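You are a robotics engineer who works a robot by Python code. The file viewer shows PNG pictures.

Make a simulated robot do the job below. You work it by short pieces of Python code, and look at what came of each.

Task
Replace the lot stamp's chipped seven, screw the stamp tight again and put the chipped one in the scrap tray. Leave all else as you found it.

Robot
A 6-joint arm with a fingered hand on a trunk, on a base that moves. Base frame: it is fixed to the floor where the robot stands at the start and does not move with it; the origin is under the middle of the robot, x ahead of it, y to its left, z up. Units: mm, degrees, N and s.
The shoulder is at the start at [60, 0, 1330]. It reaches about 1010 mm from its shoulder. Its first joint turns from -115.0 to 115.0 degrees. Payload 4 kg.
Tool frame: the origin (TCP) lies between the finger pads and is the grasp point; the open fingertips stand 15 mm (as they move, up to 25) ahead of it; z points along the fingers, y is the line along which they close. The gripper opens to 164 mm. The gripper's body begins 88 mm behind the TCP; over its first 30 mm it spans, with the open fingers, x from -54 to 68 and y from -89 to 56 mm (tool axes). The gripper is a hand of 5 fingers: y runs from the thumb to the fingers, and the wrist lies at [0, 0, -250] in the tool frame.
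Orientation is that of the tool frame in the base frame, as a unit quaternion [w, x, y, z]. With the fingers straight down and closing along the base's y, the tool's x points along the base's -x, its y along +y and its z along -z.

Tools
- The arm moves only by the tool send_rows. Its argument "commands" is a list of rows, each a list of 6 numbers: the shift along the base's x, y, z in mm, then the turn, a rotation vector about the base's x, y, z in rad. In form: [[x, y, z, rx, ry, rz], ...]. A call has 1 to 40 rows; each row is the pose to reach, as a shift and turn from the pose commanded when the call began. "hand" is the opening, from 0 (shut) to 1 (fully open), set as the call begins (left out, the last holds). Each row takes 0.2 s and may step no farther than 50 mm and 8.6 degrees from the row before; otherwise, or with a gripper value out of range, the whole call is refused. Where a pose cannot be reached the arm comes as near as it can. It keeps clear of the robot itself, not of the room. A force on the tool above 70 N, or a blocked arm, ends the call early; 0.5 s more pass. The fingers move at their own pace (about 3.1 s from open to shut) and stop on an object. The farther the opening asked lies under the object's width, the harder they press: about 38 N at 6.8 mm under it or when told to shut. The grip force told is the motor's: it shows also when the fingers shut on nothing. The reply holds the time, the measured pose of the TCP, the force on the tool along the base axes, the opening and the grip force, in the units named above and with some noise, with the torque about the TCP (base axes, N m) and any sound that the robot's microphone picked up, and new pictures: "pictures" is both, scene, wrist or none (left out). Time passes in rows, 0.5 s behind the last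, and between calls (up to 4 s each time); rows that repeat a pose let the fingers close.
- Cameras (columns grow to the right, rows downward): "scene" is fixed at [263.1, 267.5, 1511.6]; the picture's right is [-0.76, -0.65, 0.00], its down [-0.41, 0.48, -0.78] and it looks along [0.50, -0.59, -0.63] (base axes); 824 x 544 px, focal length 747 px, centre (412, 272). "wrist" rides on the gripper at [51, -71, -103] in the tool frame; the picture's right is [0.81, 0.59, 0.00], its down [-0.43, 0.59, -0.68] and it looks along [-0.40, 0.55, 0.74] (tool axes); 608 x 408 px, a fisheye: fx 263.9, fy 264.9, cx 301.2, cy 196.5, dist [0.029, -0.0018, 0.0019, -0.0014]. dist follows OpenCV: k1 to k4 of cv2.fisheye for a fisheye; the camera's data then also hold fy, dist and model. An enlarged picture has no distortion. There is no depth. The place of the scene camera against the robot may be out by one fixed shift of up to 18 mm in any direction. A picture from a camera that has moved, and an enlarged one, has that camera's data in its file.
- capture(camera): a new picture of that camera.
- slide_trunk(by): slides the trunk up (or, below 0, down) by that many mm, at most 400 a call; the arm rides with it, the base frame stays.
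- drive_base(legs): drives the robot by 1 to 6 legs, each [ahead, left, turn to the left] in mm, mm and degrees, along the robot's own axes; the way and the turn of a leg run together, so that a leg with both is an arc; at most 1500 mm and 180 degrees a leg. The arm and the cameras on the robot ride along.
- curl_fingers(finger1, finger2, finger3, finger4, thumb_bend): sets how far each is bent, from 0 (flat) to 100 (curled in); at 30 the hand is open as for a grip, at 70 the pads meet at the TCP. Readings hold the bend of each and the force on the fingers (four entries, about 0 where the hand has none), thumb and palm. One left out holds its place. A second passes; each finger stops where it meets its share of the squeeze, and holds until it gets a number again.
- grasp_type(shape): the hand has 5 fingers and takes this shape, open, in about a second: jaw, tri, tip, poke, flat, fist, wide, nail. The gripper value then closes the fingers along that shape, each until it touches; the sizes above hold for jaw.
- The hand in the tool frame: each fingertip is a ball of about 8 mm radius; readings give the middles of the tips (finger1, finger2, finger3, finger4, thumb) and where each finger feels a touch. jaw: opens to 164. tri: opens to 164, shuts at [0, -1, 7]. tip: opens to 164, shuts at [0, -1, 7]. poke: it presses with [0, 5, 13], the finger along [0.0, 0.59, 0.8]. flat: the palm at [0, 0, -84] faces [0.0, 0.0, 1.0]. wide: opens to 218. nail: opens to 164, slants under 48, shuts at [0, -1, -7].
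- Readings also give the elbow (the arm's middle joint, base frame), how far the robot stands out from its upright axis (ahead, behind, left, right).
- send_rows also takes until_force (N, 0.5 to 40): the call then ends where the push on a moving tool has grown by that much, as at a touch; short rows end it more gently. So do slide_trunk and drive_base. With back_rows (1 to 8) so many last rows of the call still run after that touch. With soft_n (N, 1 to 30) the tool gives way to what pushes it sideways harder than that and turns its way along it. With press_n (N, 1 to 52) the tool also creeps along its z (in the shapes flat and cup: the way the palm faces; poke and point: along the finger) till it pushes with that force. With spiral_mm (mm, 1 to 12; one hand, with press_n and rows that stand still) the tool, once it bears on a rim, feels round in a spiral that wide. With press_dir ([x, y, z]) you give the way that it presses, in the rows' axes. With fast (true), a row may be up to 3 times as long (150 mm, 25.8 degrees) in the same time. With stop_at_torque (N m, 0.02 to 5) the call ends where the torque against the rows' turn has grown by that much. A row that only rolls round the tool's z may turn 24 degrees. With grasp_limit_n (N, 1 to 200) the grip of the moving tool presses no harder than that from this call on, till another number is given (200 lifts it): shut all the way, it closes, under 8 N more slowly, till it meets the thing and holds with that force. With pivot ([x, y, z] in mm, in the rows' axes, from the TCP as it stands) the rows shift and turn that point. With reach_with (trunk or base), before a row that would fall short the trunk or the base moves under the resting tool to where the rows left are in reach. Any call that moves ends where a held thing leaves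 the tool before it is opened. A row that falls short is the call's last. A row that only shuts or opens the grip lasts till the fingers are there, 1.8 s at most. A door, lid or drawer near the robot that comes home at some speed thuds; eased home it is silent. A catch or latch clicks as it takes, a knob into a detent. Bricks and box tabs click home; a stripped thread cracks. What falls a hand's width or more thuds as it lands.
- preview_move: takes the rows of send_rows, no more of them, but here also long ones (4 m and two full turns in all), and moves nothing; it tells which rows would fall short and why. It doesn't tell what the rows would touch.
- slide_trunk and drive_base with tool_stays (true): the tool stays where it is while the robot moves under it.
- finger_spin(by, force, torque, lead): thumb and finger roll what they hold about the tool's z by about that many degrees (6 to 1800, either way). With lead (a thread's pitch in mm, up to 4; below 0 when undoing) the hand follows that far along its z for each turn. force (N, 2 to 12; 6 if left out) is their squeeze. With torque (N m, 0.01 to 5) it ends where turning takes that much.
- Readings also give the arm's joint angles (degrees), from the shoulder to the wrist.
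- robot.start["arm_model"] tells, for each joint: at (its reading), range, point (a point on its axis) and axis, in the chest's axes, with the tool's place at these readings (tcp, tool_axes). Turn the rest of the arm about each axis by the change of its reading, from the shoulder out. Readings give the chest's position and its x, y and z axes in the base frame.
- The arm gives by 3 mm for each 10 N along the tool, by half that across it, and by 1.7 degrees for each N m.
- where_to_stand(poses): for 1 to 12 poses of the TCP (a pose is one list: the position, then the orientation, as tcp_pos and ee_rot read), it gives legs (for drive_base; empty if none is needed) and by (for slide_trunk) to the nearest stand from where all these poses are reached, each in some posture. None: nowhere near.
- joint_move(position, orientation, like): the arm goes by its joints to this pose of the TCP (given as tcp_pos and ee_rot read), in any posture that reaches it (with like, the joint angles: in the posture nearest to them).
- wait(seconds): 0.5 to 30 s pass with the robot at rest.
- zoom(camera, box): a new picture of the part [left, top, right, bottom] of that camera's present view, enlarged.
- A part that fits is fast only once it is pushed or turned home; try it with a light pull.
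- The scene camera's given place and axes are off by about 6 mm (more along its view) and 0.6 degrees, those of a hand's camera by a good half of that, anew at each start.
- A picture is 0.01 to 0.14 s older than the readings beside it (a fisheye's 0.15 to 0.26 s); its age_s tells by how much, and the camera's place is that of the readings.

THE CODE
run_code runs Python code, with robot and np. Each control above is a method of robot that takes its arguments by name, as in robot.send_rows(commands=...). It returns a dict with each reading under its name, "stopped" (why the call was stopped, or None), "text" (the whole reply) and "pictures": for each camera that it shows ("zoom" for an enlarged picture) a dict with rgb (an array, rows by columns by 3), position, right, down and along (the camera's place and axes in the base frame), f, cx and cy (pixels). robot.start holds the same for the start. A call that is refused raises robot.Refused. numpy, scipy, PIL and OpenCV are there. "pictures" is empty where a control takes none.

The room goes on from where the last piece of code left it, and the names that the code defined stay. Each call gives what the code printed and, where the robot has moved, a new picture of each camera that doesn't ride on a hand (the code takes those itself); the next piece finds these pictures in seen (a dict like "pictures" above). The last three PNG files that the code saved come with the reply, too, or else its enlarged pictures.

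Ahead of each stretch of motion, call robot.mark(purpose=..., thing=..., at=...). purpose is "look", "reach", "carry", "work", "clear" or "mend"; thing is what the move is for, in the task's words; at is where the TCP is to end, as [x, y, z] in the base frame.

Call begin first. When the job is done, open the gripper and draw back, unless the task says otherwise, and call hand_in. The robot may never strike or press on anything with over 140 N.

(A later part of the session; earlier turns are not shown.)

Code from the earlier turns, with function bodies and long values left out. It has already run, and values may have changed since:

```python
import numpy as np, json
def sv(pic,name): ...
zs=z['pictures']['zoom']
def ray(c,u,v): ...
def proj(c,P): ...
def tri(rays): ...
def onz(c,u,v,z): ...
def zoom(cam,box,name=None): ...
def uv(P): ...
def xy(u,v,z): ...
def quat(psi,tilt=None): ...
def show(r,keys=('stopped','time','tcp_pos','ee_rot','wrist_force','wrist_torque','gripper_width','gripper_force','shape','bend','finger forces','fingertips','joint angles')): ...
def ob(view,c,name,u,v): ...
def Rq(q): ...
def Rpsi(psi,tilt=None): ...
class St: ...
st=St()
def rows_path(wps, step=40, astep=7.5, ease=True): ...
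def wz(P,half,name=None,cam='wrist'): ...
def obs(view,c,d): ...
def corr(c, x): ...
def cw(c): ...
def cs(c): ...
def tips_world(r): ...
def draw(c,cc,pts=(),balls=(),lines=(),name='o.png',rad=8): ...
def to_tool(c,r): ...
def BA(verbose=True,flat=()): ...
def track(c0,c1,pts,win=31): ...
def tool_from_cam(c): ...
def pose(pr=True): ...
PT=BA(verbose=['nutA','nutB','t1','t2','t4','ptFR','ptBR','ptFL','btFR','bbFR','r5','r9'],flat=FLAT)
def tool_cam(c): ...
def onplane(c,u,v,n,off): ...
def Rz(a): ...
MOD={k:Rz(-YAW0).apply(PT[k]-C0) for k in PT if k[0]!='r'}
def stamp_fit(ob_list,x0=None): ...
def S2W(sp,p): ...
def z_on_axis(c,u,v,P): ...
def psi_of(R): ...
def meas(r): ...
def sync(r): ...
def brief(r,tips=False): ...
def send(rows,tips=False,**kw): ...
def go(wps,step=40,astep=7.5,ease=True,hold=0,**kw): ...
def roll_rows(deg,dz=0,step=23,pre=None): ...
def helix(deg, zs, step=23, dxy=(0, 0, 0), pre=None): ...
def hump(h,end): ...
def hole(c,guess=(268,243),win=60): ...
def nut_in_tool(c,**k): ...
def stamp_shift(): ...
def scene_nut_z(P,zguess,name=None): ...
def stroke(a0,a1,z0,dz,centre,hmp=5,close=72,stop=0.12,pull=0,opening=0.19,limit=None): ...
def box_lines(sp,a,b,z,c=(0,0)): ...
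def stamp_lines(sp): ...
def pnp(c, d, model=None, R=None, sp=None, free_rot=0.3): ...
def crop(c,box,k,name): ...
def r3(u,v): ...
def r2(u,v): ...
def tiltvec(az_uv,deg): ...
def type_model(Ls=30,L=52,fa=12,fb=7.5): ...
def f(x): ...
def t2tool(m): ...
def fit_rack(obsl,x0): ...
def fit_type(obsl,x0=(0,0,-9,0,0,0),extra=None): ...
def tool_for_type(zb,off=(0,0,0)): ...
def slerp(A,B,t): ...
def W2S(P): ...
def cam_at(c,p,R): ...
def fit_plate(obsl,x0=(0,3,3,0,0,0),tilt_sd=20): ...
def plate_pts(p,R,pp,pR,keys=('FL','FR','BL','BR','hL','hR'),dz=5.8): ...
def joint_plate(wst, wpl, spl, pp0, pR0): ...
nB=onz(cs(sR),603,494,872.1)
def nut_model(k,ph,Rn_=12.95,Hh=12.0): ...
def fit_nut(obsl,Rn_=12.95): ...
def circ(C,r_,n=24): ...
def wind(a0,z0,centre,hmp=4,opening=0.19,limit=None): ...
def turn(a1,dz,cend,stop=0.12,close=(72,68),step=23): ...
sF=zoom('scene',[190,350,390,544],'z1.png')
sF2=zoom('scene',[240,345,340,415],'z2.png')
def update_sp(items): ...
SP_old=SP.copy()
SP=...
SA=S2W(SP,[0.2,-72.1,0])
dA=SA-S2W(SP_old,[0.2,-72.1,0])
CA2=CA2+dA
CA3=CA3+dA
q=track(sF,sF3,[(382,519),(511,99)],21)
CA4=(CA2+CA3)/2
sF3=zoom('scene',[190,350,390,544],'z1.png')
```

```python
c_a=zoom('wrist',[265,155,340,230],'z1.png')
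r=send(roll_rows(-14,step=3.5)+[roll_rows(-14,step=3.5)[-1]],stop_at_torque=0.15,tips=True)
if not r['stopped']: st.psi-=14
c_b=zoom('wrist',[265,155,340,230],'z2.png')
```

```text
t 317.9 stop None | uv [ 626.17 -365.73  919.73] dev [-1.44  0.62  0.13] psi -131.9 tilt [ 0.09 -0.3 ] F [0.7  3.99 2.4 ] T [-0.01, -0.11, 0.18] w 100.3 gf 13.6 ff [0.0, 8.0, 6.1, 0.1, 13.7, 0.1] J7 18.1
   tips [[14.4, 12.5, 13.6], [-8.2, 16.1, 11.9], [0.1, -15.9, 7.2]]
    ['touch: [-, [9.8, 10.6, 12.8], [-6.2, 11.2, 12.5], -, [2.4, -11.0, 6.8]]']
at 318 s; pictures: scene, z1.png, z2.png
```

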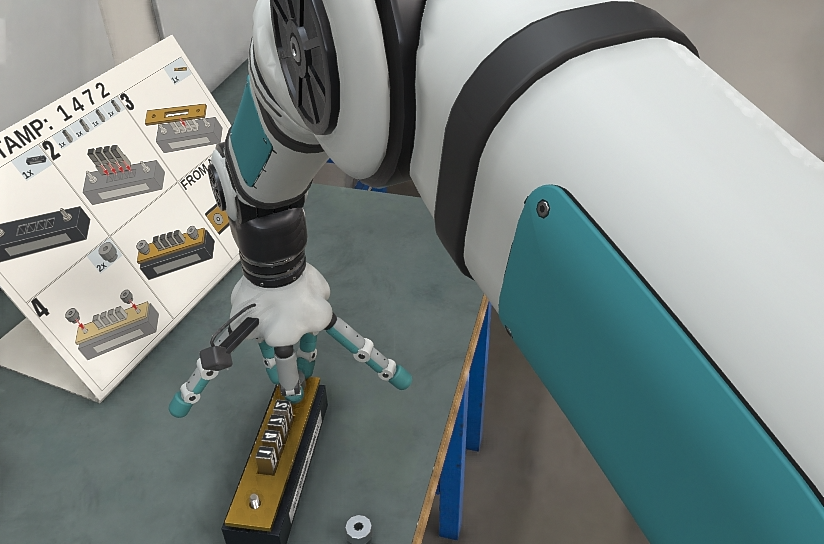

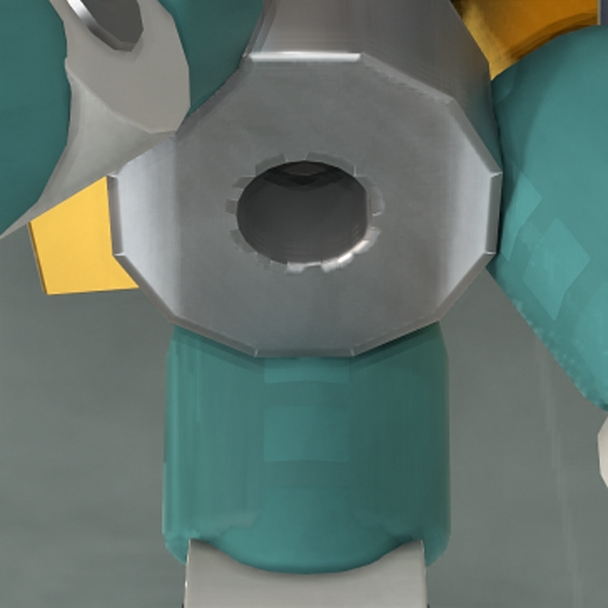

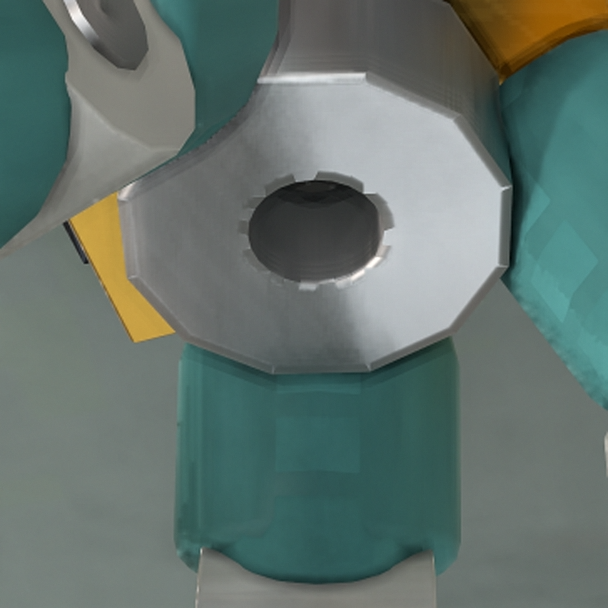

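```python
r=send(roll_rows(-36,step=3),stop_at_torque=0.08,tips=True)
st.psi=psi_of(st.R); print(st.psi)
c_c=zoom('wrist',[265,155,340,230],'z2.png'); sF3=zoom('scene',[190,350,390,544],'z1.png')
```

```text
t 320.7 stop None | uv [ 627.02 -365.1   920.9 ] dev [-0.59  1.25  1.3 ] psi -167.8 tilt [-0.13  0.02] F [-0.19  3.53  4.3 ] T [0.02, 0.04, 0.06] w 100.6 gf 9.8 ff [0.1, 5.2, 3.7, 0.1, 10.2, 0.0] J7 53.9
   tips [[14.7, 11.7, 13.0], [-12.1, 12.9, 12.3], [0.3, -17.9, 10.3]]
    ['touch: [-, [10.7, 8.6, 13.1], [-8.7, 7.9, 11.8], -, [1.1, -11.9, 9.8]]']
-168.0
at 321 s; pictures: scene, z2.png, z1.png
```

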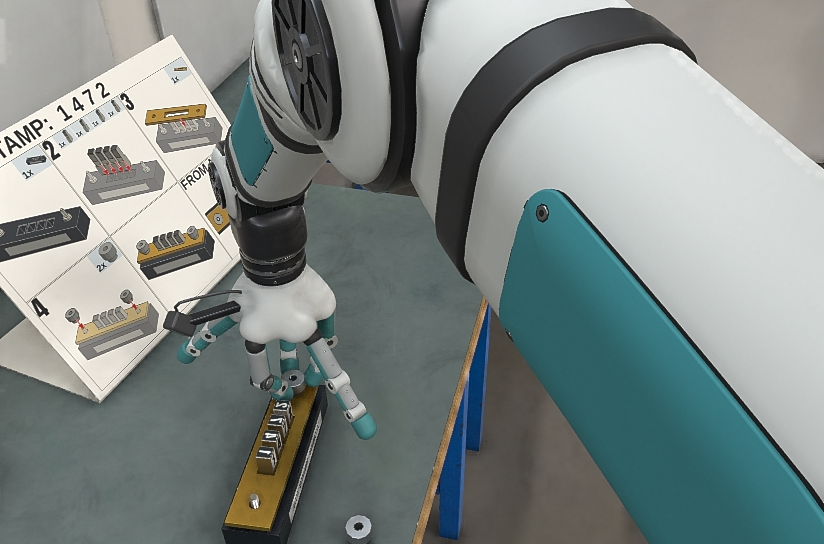

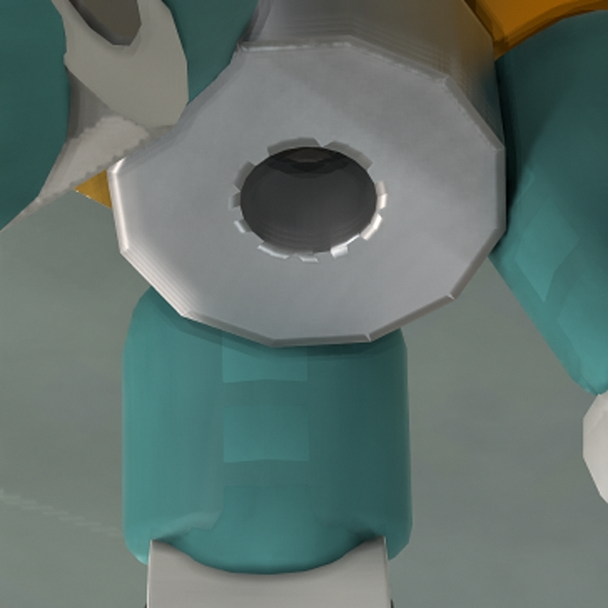

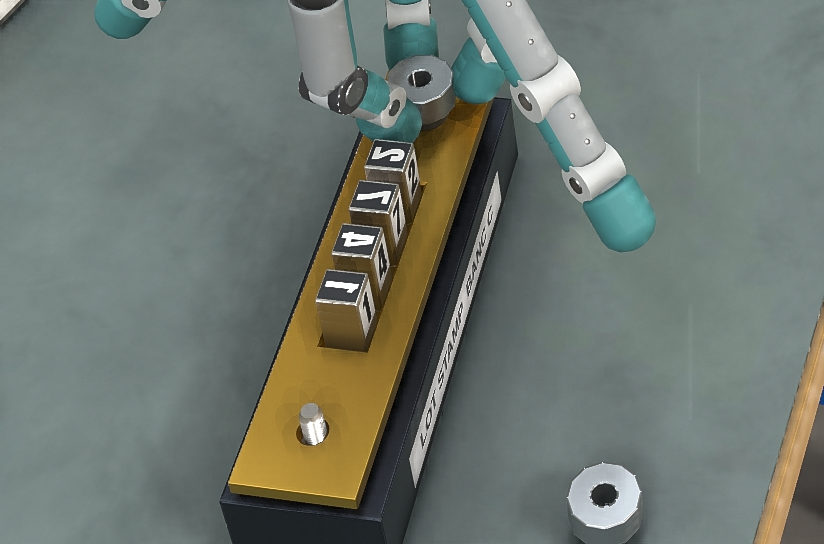

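```python
r=wind(-182,919.0,CA4,hmp=0,opening=0.17,limit=45)
r=robot.curl_fingers(finger2=70,finger3=70,thumb_bend=68.5); brief(r,True)
c_a=zoom('wrist',[265,155,340,230],'z1.png')
r=send(roll_rows(-14,step=3.5)+[roll_rows(-14,step=3.5)[-1]],stop_at_torque=0.28,tips=True); st.psi=psi_of(st.R)
c_b=zoom('wrist',[265,155,340,230],'z2.png')
```

```text
t 322.9 stop None | uv [ 627.16 -367.62  919.24] dev [-0.45 -1.28  0.24] psi -182.0 tilt [ 0.04 -0.05] F [ 0.05 -0.36  0.6 ] T [0.02, -0.01, 0.03] w 27.8 gf 0.2 ff [0.0, 0.0, 0.0, 0.0, 0.1, 0.0] J7 68.0
t 324.0 stop None | uv [ 627.57 -363.26  921.3 ] dev [-0.04  3.09  2.3 ] psi -181.9 tilt [-0.19 -0.21] F [-0.4   2.76  4.28] T [-0.28, 0.04, 0.05] w 100.7 gf 21.6 ff [0.0, 10.1, 9.6, 0.0, 23.5, 0.0] J7 68.3
   tips [[10.3, 17.4, 12.9], [-8.9, 16.0, 12.8], [-0.1, -15.4, 8.0]]
    ['touch: [-, [9.2, 11.9, 12.5], [-6.8, 11.2, 12.3], -, [2.1, -10.0, 8.4]]']
t 325.3 stop None | uv [ 627.28 -363.02  920.77] dev [-0.33  3.33  1.77] psi -195.8 tilt [-0.33 -0.39] F [ 0.56 10.38  5.1 ] T [-0.16, 0.06, 0.15] w 100.4 gf 23.9 ff [0.0, 9.8, 9.8, 0.0, 26.8, 0.1] J7 82.6
   tips [[14.5, 16.6, 13.9], [-6.8, 17.6, 12.2], [-0.1, -15.4, 8.0]]
    ['touch: [-, [10.1, 11.6, 13.0], [-3.5, 13.3, 12.2], -, [0.3, -9.7, 8.8]]']
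at 325 s; pictures: scene, z1.png, z2.png
```

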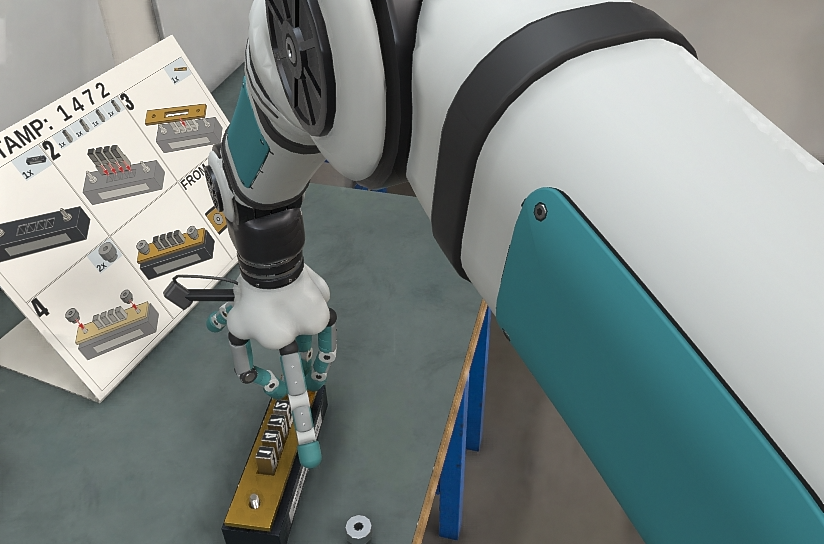

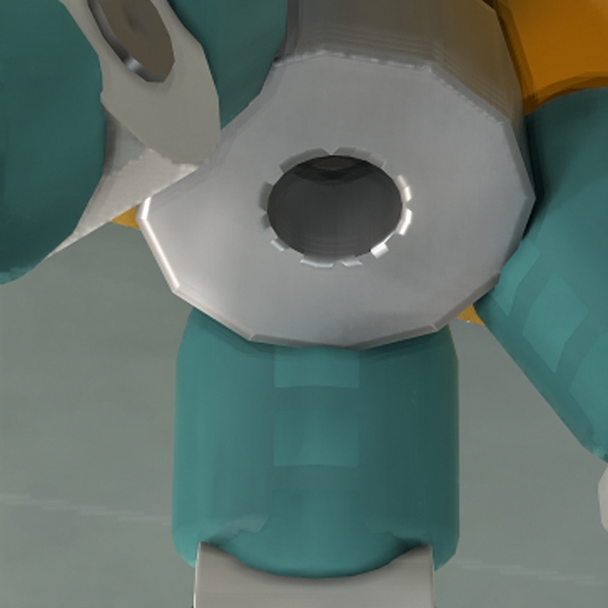

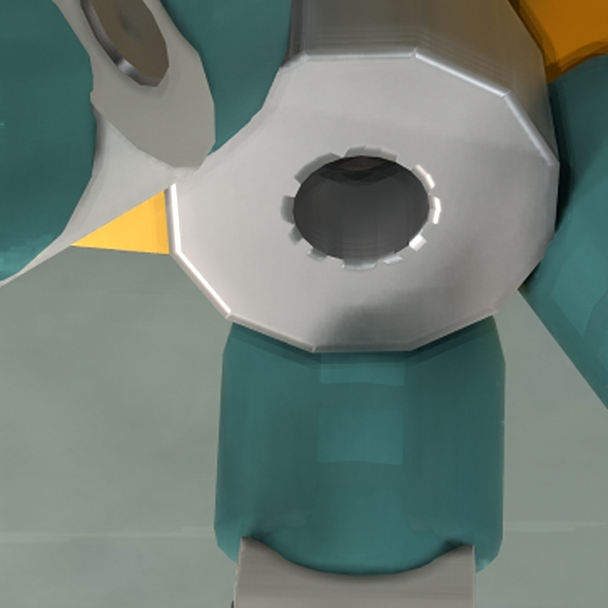

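```python
rows=helix(-14,lambda t:0,dxy=xy(0,2.5,0),step=3.5)
r=send(rows+[rows[-1]],stop_at_torque=0.14,tips=True); st.psi=psi_of(st.R); print(st.psi)
c_c=zoom('wrist',[265,155,340,230],'z2.png'); sF3=zoom('scene',[190,350,390,544],'z1.png')
```

```text
t 326.4 stop None | uv [ 628.91 -362.63  920.3 ] dev [1.31 1.22 1.3 ] psi -209.8 tilt [-0.26 -0.03] F [4.36 7.45 2.3 ] T [-0.16, 0.03, 0.07] w 101.0 gf 19.9 ff [0.0, 10.2, 7.1, 0.0, 22.7, 0.1] J7 96.4
   tips [[16.1, 15.1, 12.3], [-8.6, 16.7, 12.6], [0.2, -12.7, 6.6]]
    ['touch: [-, [11.6, 10.5, 12.9], [-4.0, 13.0, 12.1], -, [0.0, -7.9, 7.2]]']
-210.0
at 326 s; pictures: scene, z2.png, z1.png
```

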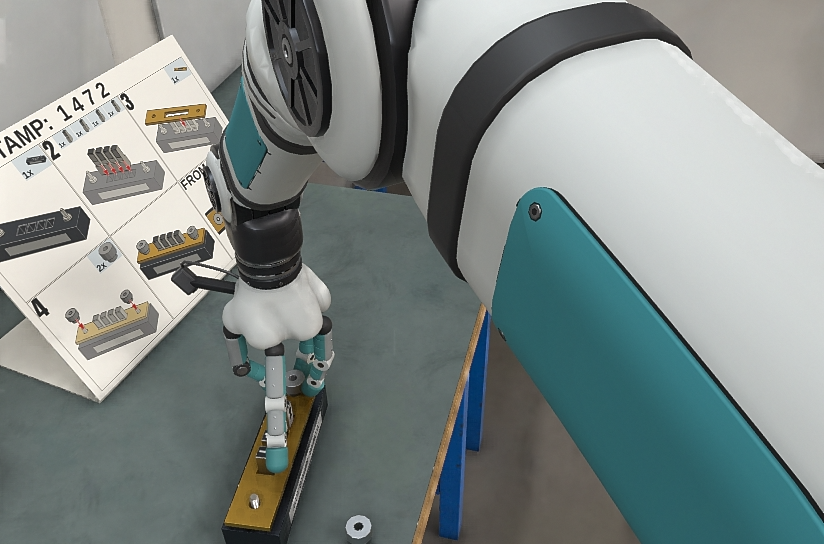

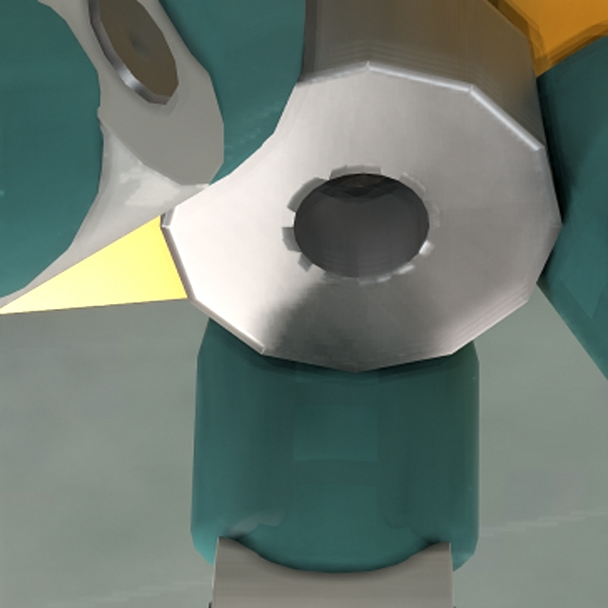

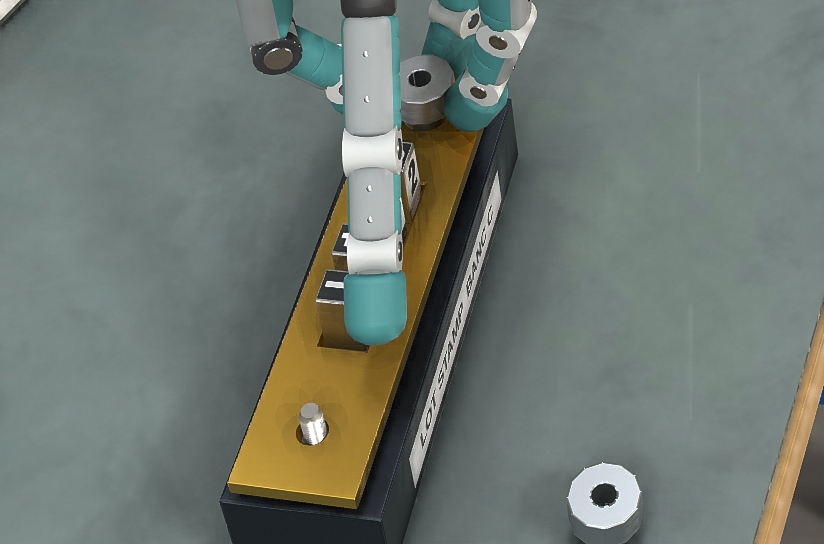

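```python
robot.mark(purpose='clear',thing='right nut of the stamp',at=[float(a) for a in st.p+[0,0,30]])
r=send([[0]*6,list(xy(0,-2,4))+[0,0,0],list(xy(0,-2,16))+[0,0,0],list(xy(0,-2,30))+[0,0,0]],hand=0.21,grasp_limit_n=10)
GB=np.array([nB[0],nB[1],0])
robot.mark(purpose='reach',thing='left nut on the bench',at=[float(a) for a in GB+[0,0,875]])
wps=[(xy(590,-320,958),Rpsi(-150)),(xy(535,-262,950),Rpsi(-85)),(GB+xy(3,-3,925),Rpsi(-66)),(GB+[0,0,895],Rpsi(-64)),(GB+[0,0,875],Rpsi(-64))]
rows,_,_=rows_path(wps,step=22,astep=14); print(len(rows))
r=send(rows+[rows[-1]],fast=True,tips=True); st.psi=-64
st.c=zoom('wrist',[235,120,385,270],'z2.png'); print(nut_in_tool(st.c))
sS2=zoom('scene',[190,350,390,544],'z3.png'); print(scene_nut_z(SA,917,'z1.png'))
```

```text
t 328.7 stop None | uv [ 626.25 -365.39  949.95] dev [-1.35  0.46  0.95] psi -209.9 tilt [-0.19  0.08] F [-0.31 -0.18  0.6 ] T [0.04, 0.0, 0.0] w 33.7 gf 0.1 ff [0.0, 0.1, 0.1, 0.0, 0.0, 0.0] J7 96.1
14
t 331.9 stop None | uv [ 514.6  -238.43  876.48] dev [-1.59  0.73  1.48] psi -64.4 tilt [0.04 0.17] F [ 0.27 -0.13  0.3 ] T [-0.02, 0.03, -0.01] w 33.7 gf 0.1 ff [0.0, 0.0, 0.0, 0.1, 0.0, 0.0] J7 -50.1
   tips [[15.9, 20.9, 6.8], [-14.2, 20.3, 7.9], [-0.3, -24.7, 7.4]]
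(array([258, 256]), 0.93, array([-0.87, -0.64,  2.56]))
(np.float64(916.64), np.float64(0.33), 0.74)
at 332 s; pictures: scene, z2.png, z3.png, z1.png
```

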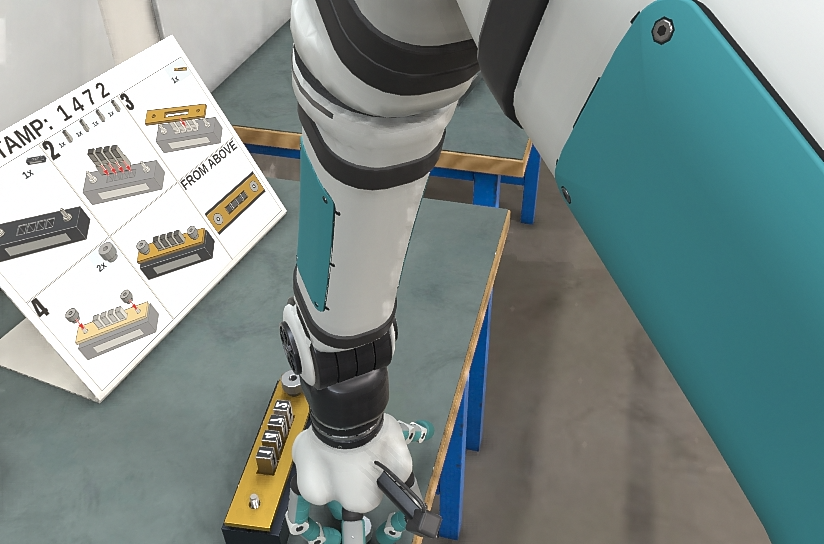

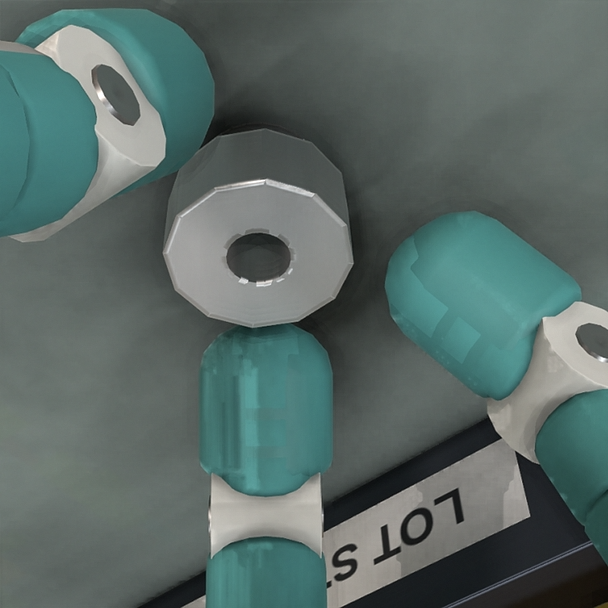

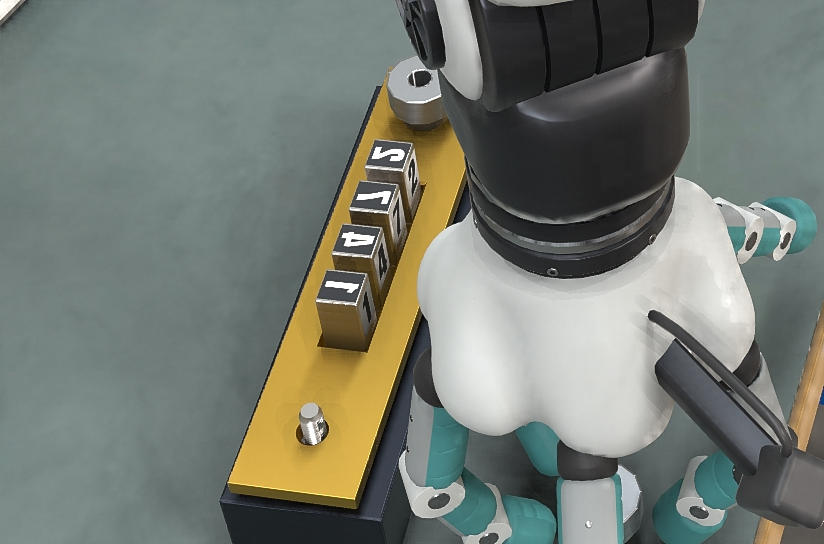

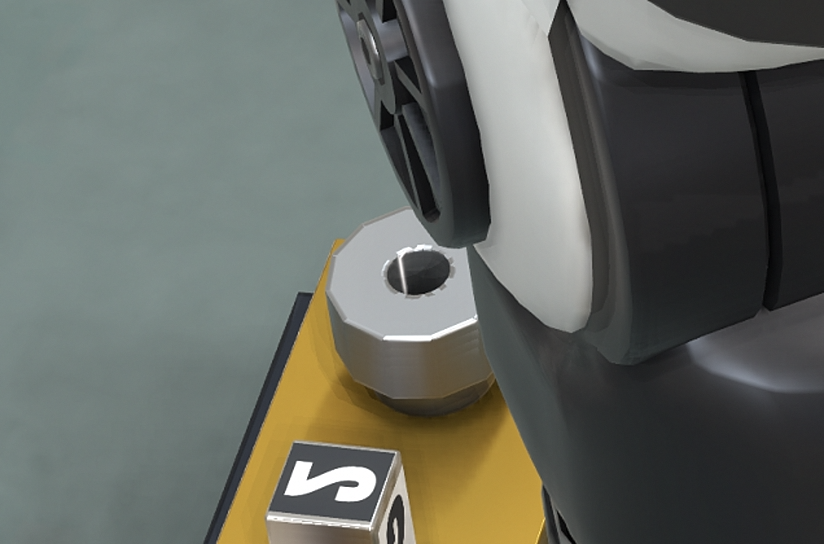

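```python
SB=S2W(SP,[0.4,71.8,0]); print(uv(SB),uv(onz(cs(sS2),310,410,909.7)))
r=robot.curl_fingers(finger2=72,finger3=72,thumb_bend=66.3); brief(r,True)
robot.mark(purpose='carry',thing='left nut, onto its stud',at=[float(a) for a in SB+[0,0,926]])
if r['gripper_force']>1.8:
    p=st.p.copy()
    pre=[[0,0,3,0,0,0],[0,0,12,0,0,0]]
    rows,_,_=rows_path([(p+[0,0,30],Rpsi(-60)),(xy(525,-235,942),Rpsi(-32)),(xy(575,-226,953),Rpsi(18)),(SB+[0,0,948],Rpsi(50)),(SB+[0,0,937],Rpsi(56))],step=22,astep=8)
    rows=pre+[w for w in rows if w[2]>16]
    r=send(rows+[rows[-1]],tips=True); st.psi=56
cA1=zoom('wrist',[235,100,385,250],'z2.png')
cA2=zoom('wrist',[265,135,345,215],'z1.png')
sA1=zoom('scene',[205,450,305,520],'z3.png')
```

```text
[ 611.25 -222.99    0.  ] [ 611.2  -223.12  909.7 ]
t 333.1 stop None | uv [ 514.65 -238.32  877.07] dev [-1.54  0.84  2.07] psi -63.9 tilt [-0.11  0.21] F [ 0.13 -0.04  0.3 ] T [0.0, -0.04, -0.02] w 100.0 gf 3.6 ff [0.0, 1.3, 1.6, 0.0, 3.2, 0.0] J7 -50.6
   tips [[10.3, 16.2, 8.5], [-11.6, 17.3, 7.7], [0.6, -17.2, 6.8]]
    ['touch: [-, [4.9, 11.3, 7.3], [-7.3, 13.0, 7.7], -, [0.1, -10.0, 6.9]]']
t 337.4 stop None | uv [ 609.78 -223.24  937.53] dev [-1.47 -0.25  0.53] psi 56.0 tilt [-0.13  0.01] F [-0.13 -0.27 -0.6 ] T [0.03, 0.02, 0.01] w 100.1 gf 4.1 ff [0.0, 1.7, 1.7, 0.1, 3.4, 0.0] J7 -161.8
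   tips [[11.8, 15.9, 8.9], [-12.9, 18.1, 9.0], [-0.2, -15.1, 6.5]]
    ['touch: [-, [7.4, 11.0, 8.1], [-8.7, 13.4, 8.7], -, [0.2, -8.5, 7.1]]']
at 337 s; pictures: scene, z2.png, z1.png, z3.png
```

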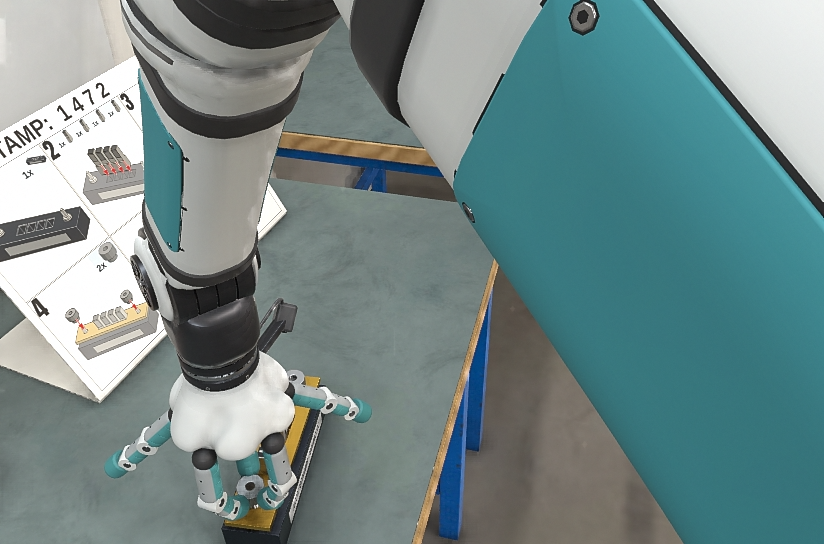

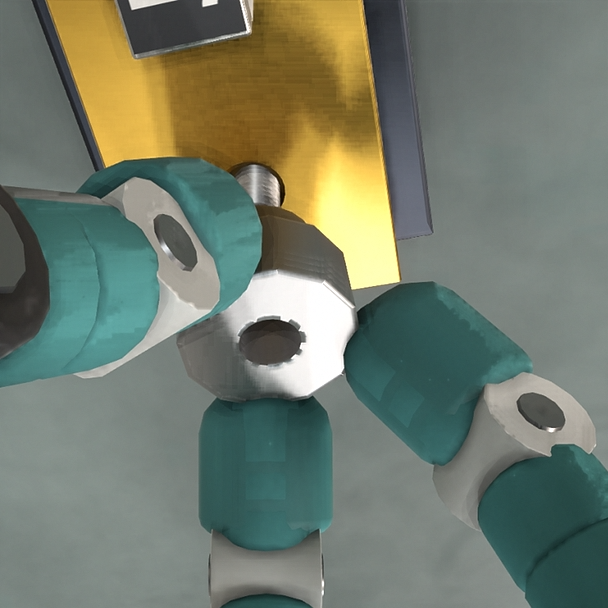

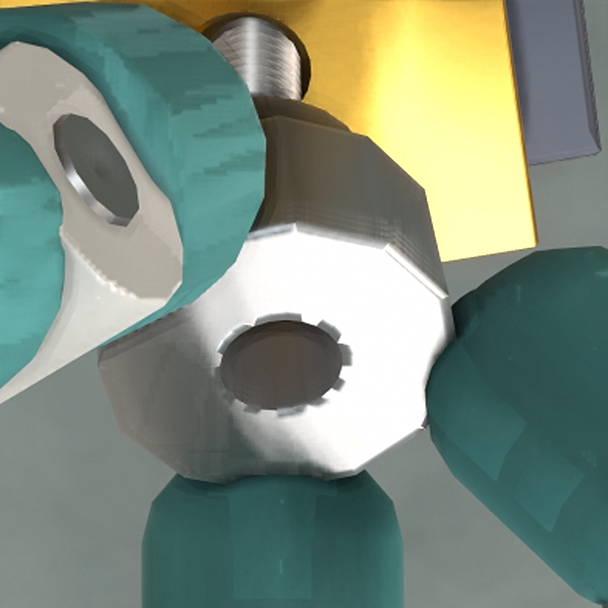

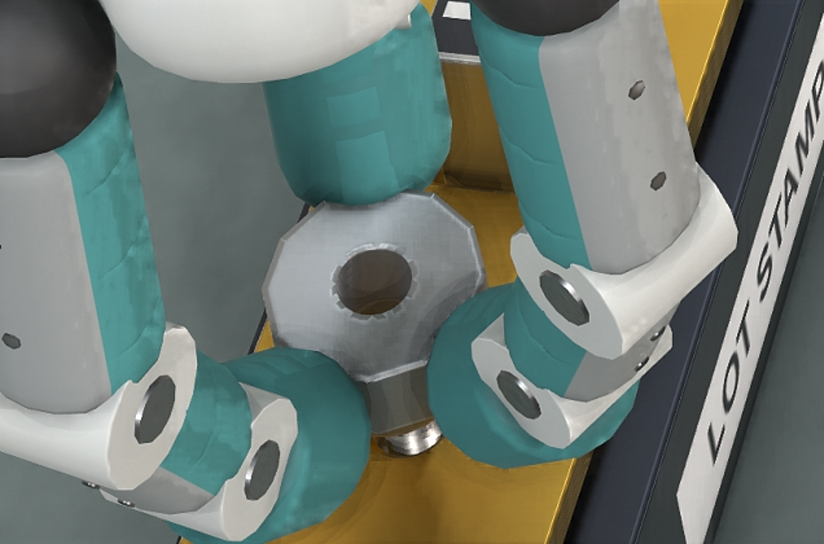

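```python
npos,nR=fit_nut([(cA2,dict(c=(282,364),t0=(296,223),t1=(388,244),t2=(446,295),t4=(424,428),t8=(121,428),t9=(98,355),b0=(281,116),b1=(366,136),b2=(425,188)))])
cc=cs(sS2); MOD['pFL']=W2S(onz(cc,357,503,897.13)); MOD['hB']=W2S(onz(cc,312,431,897.13)); print(MOD['pFL'],MOD['hB'])
for k,q in (('xBL',(318,299)),('xFL',(359,305))): MOD[k]=W2S(onz(cc,*q,921.22)); print(MOD[k])
p,R=pnp(cA1,dict(btFL=(432,235),pFL=(400,281),xBL=(134,58),xFL=(250,37),hB=(256,188)),free_rot=0.2)
cw2=cam_at(cA2,p,R); cc=cs(sA1)
top=p+R.apply(npos); bot=p+R.apply(npos+nR.apply([0,0,20])); print('top',W2S(top),'bottom',W2S(bot))
P,e=tri([ray(cw2,282,364),ray(cc,374,281)]); print('tri top',W2S(P),e)
ax=(R*nR).apply([0,0,1]); print('axis',np.degrees(Rz(-SP[2]).apply(ax)))
ln=[[P+(R*nR).apply(nut_model(l+str(i),-60,12.95,12.7)) for i in range(13)] for l in 'tb']
draw(sA1,cc,lines=ln,name='z3.png')
```

```text
nut top in tool [ -1.07   2.24   5.33   5.49  -0.96 -49.69  12.29] sd [0.24 0.35 0.53 0.65 0.47 0.35 0.24] rms 1.88 bottom [-1.4   0.33 25.24]
[-2.  1. -1. -2. -0. -1.  0.  1. -2. -1.  0. -3.  1.  6.  1. -2.  3.  0.
 -0.  1.  1.]
[-21.12  95.82 897.13] [  1.57  71.41 897.13]
[  6.82  35.85 921.22]
[ -7.87  36.51 921.22]
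pnp uv [ 609.19 -223.03  939.35] vs meas [-0.59  0.21  1.81] rot [ 0.16 -0.3  -0.37] rms 3.48
top [ -1.53  74.48 934.01] bottom [ -0.4   72.86 914.11]
tri top [ -1.16  76.17 931.89] [0.14, 0.14]
axis [  3.25  -4.66 -57.01]
at 337 s; pictures: z3.png
```

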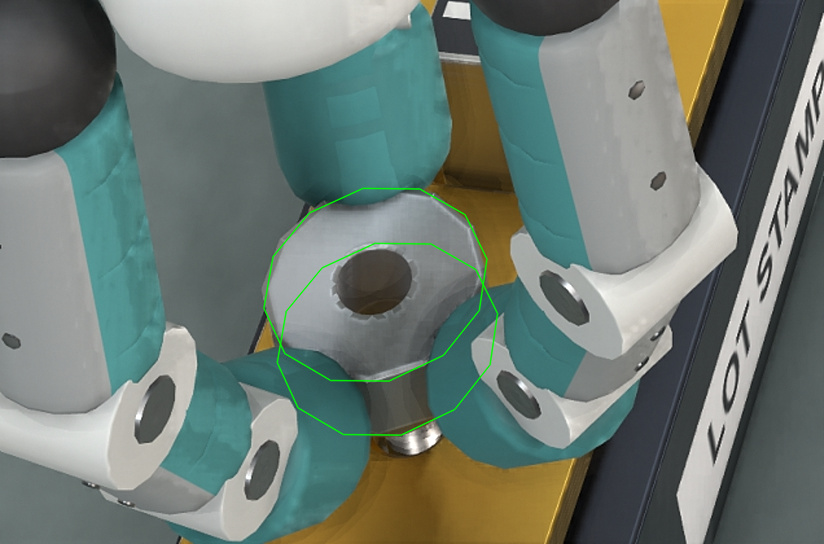

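```python
top_now=S2W(SP,[-1.2,75.9,932.2]); p_now=top_now-st.mR.apply(npos)
Rg=Rpsi(56)*nR.inv(); p_g=S2W(SP,[0.4,71.8,931.4])-Rg.apply(npos)
dR=Rg*st.mR.inv(); print(uv(p_g-p_now),np.degrees(dR.as_rotvec()))
r=go([(st.p+p_g-p_now,dR*st.R)],step=4,astep=4,hold=1,tips=True)
cA1=zoom('wrist',[235,100,385,250],'z2.png')
cA2=zoom('wrist',[265,135,345,215],'z1.png')
sA1=zoom('scene',[205,450,305,520],'z3.png')
```

```text
[ 2.38 -4.27 -1.02] [ 2.32  4.97 -0.05]
t 338.1 stop None | uv [ 613.08 -227.61  935.72] dev [-0.54 -0.35 -0.26] psi 56.0 tilt [-3.61  4.33] F [ 0.41 -0.31 -0.6 ] T [0.0, 0.01, 0.0] w 100.1 gf 3.5 ff [0.0, 1.7, 1.8, 0.0, 3.6, 0.0] J7 -163.4
   tips [[11.8, 15.9, 8.9], [-12.9, 18.1, 9.0], [-0.2, -15.1, 6.5]]
    ['touch: [-, [7.5, 11.6, 9.0], [-7.3, 12.1, 8.7], -, [-0.1, -8.0, 7.5]]']
at 338 s; pictures: scene, z2.png, z1.png, z3.png
```

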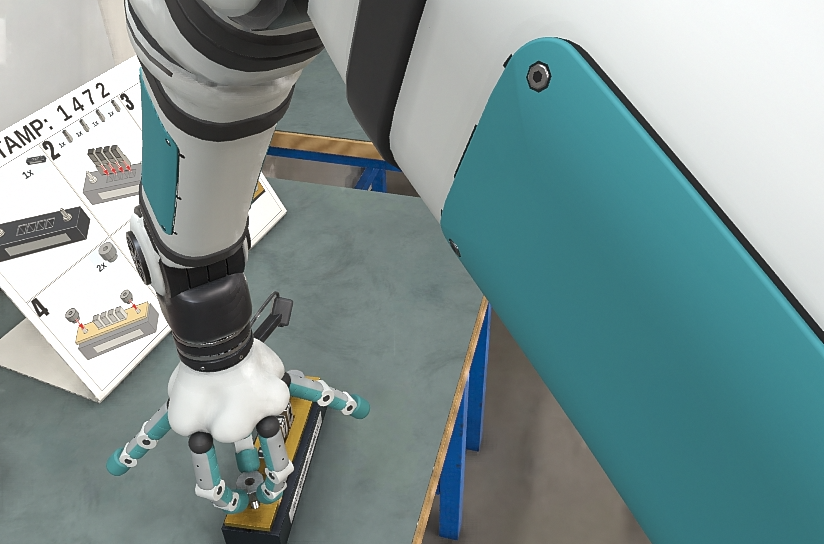

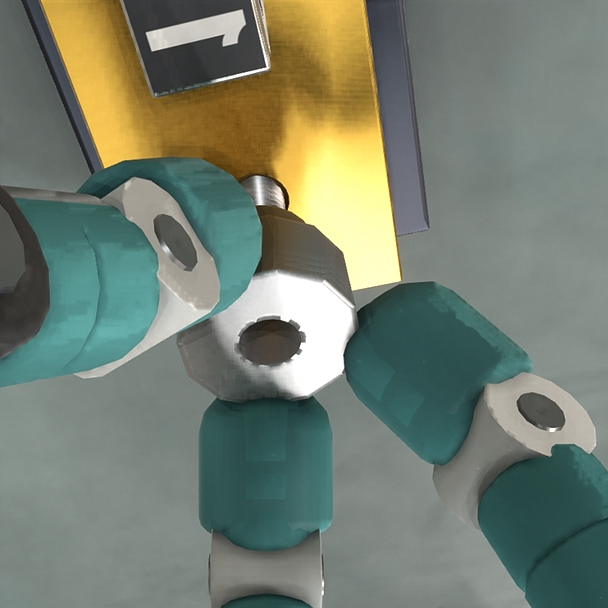

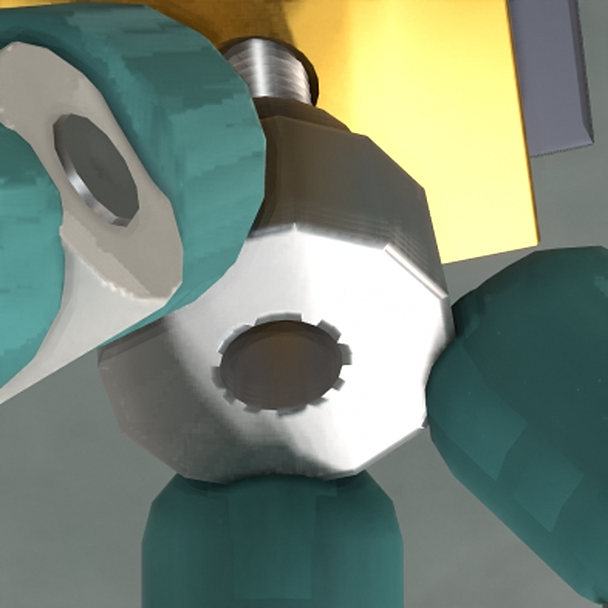

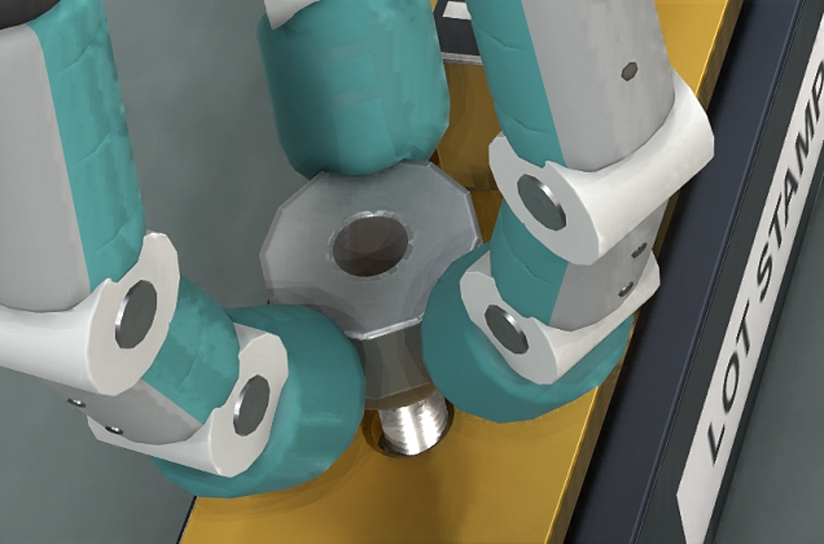

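```python
p,R=pnp(cA1,dict(btFL=(428,231),pFL=(401,281),xBL=(153,98),xFL=(268,70),hB=(260,198)),free_rot=0.2)
cw2=cam_at(cA2,p,R); cc=cs(sA1)
top=p+R.apply(npos); print('top',W2S(top))
P,e=tri([ray(cw2,282,364),ray(cc,370,245)]); print('tri top',W2S(P),e)
off=np.array([0.4,71.8,0])-(0.75*W2S(P)+0.25*W2S(top)); off[2]=0; print(off)
ln=[circ(SB+[0,0,897.1],3.8),circ(SB+[0,0,P[2]],12.7),circ(SB+[0,0,P[2]],4.3),circ(SB+[0,0,P[2]-20],8.3)]
draw(sA1,cc,lines=ln,name='z1.png')
if np.linalg.norm(off)<2.5:
    cor=Rz(SP[2]).apply(off)
    rows=[list(cor+[0,0,-z])+[0,0,0] for z in (0.3,1.5,2.7,4,5.5,7,8.5,9.5,10.5,11.5,12.5)]
    r=send(rows,until_force=2,tips=True)
    print(scene_nut_z(SB,922.5,'z3.png')); cA1=zoom('wrist',[235,100,385,250],'z2.png')
```

```text
pnp uv [ 612.14 -227.66  938.4 ] vs meas [-0.95 -0.05  2.68] rot [ 0.04 -0.34 -0.39] rms 3.79
top [  0.58  69.95 933.28]
tri top [  0.81  71.34 931.81] [0.18, 0.18]
[-0.35  0.81  0.  ]
t 340.2 stop stopped in row 8: the force on the tool changed by as much as was asked; the commanded pose now lies on the row's line, as far along as the tool got | uv [ 612.97 -227.11  927.76] dev [0. 0. 0.] psi 56.0 tilt [-3.54  4.42] F [ 0.08  0.4  -1.7 ] T [0.0, 0.01, 0.0] w 100.1 gf 2.9 ff [0.1, 1.5, 1.6, 0.1, 3.2, 0.1] J7 -163.4
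   tips [[11.8, 15.9, 8.9], [-12.9, 18.1, 9.0], [-0.2, -15.6, 5.6]]
    ['touch: [-, [7.1, 10.9, 8.6], [-8.4, 13.1, 8.3], -, [-0.2, -9.0, 7.7]]', "stopped in row 8: the force on the tool changed by as much as was asked; the commanded pose now lies on the row's line, as far along as the tool got"]
(np.float64(921.84), np.float64(0.72), 0.81)
at 340 s; pictures: scene, z1.png, z3.png, z2.png
```

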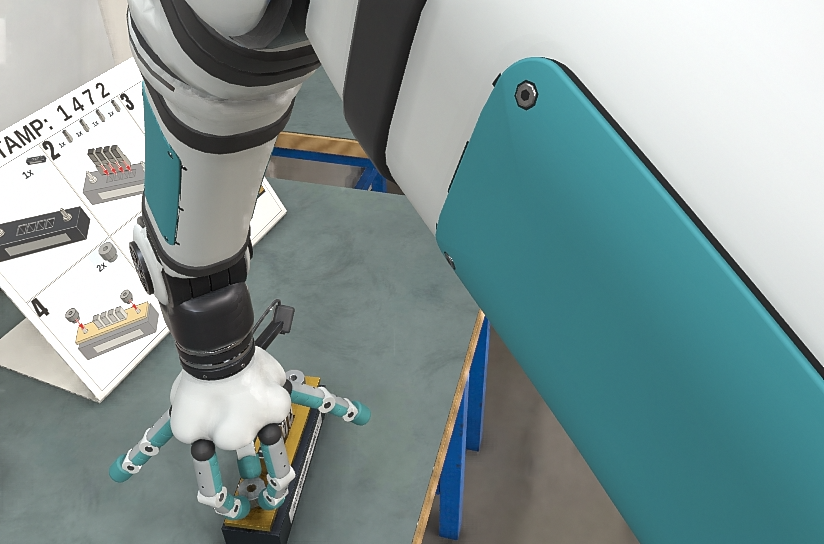

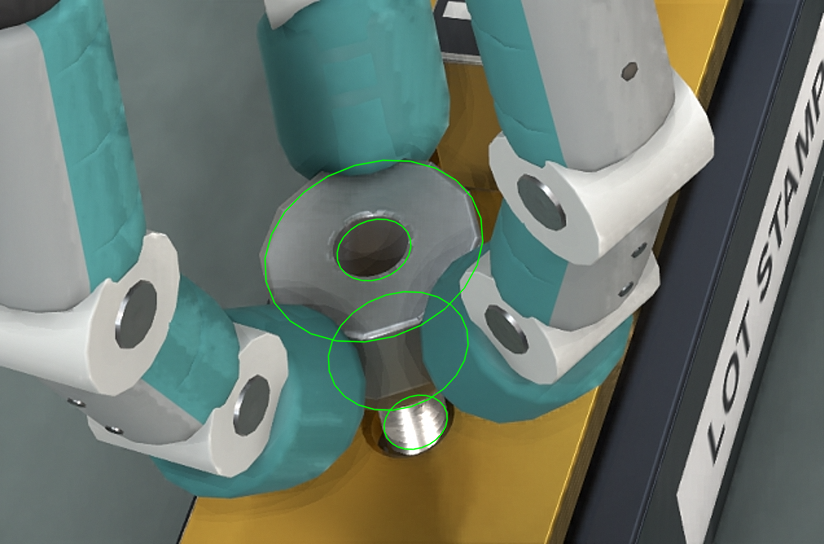

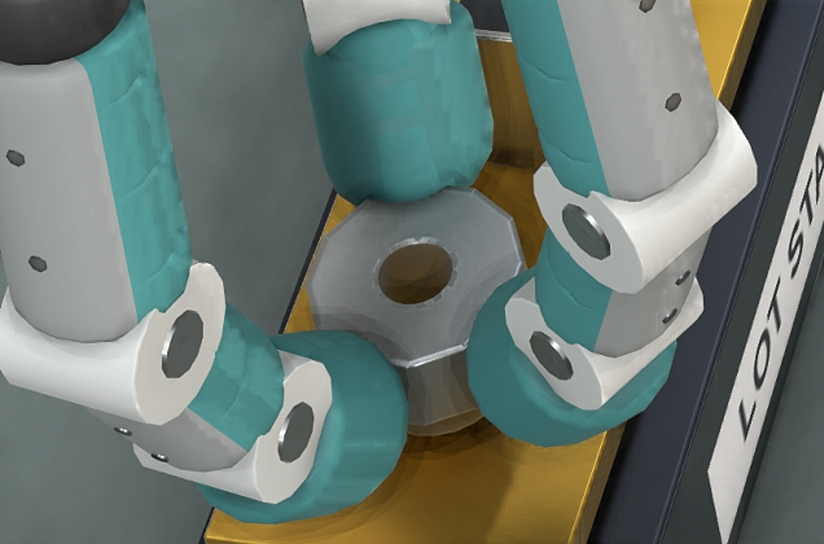

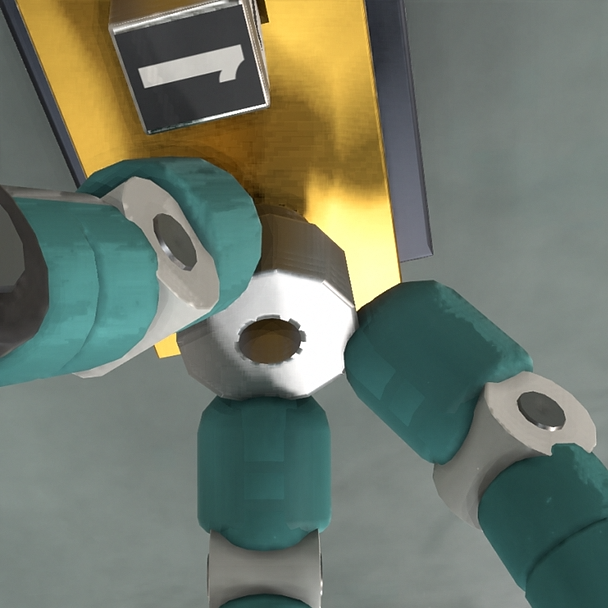

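```python
robot.mark(purpose='work',thing='left nut of the stamp',at=[float(a) for a in SB+[0,0,920]])
CB2=SB+xy(0.6,-0.3,0); CB3=SB+xy(-0.5,0,0)
rows,_,_=rows_path([(CB2+[0,0,925.0],Rpsi(56))],step=4,astep=4)
r=send([[0]*6]+rows+[rows[-1]],hand=0.185,grasp_limit_n=9,tips=True); st.psi=56
st.c=zoom('wrist',[235,120,385,270],'z1.png'); n0=nut_in_tool(st.c); print(n0); zprev=scene_nut_z(SB,922)[0]; print(zprev)
if abs(n0[2][0])<1.6 and not r['stopped']:
    r=turn(-268,-1.5,CB3,stop=0.12,close=(72,67))
    if not r['stopped']:
        r=wind(56,924.3,CB2); zn=scene_nut_z(SB,zprev-1,'z3.png'); print('=== nut z',zn)
sv(zoom('wrist',[235,120,385,270]),'z2.png')
```

```text
t 342.4 stop None | uv [ 611.79 -223.3   925.82] dev [-0.06 -0.01  0.82] psi 56.0 tilt [-0.28 -0.01] F [ 0.18 -0.09 -0.1 ] T [-0.03, -0.02, -0.01] w 30.6 gf 0.1 ff [0.0, 0.0, 0.1, 0.0, 0.0, 0.0] J7 -161.5
   tips [[14.2, 18.9, 7.1], [-13.9, 18.9, 6.4], [0.2, -22.9, 6.7]]
(array([265, 240]), 0.91, array([-0.1 , -0.07,  6.03]))
921.79
t 343.7 stop None | uv [ 612.93 -224.12  926.28] dev [ 1.08 -0.83  1.28] psi 56.0 tilt [-0.16 -0.16] F [ 0.81 -1.28  1.21] T [-0.02, -0.02, 0.03] w 100.6 gf 5.6 ff [0.0, 1.8, 1.6, 0.1, 7.4, 0.0] J7 -161.5
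    ['touch: [-, [7.0, 11.6, 8.4], [-6.2, 11.6, 7.3], -, [-0.1, -10.9, 8.2]]']
   nut in tool at grip (array([268, 246]), 0.83, array([0.23, 0.16, 4.71]))
t 347.1 stop None | uv [ 613.12 -223.25  924.89] dev [ 2.37 -0.26  1.39] psi -268.3 tilt [ 0.5  -0.34] F [ 8.51 -0.77 -0.5 ] T [0.0, -0.03, 0.07] w 100.6 gf 6.2 ff [0.1, 1.6, 1.7, 0.0, 10.0, 0.1] J7 162.3
   tips [[14.1, 15.0, 10.0], [-12.0, 15.0, 8.0], [0.1, -15.2, 6.9]]
    ['touch: [-, [9.8, 10.5, 9.9], [-7.9, 9.4, 9.2], -, [0.5, -10.3, 6.4]]']
   nut in tool at end (array([279, 257]), 0.94, array([1.44, 0.99, 2.3 ])) psi -268
t 352.0 stop None | uv [ 612.14 -222.6   925.11] dev [0.3  0.69 0.81] psi 56.0 tilt [-0.05 -0.38] F [ 0.54 -0.48 -0.2 ] T [0.02, 0.01, 0.0] w 30.2 gf 0.0 ff [0.0, 0.0, 0.1, 0.1, 0.0, 0.1] J7 -161.2
=== nut z (np.float64(920.41), np.float64(0.56), 0.76)
at 352 s; pictures: scene, z1.png, z3.png, z2.png
```

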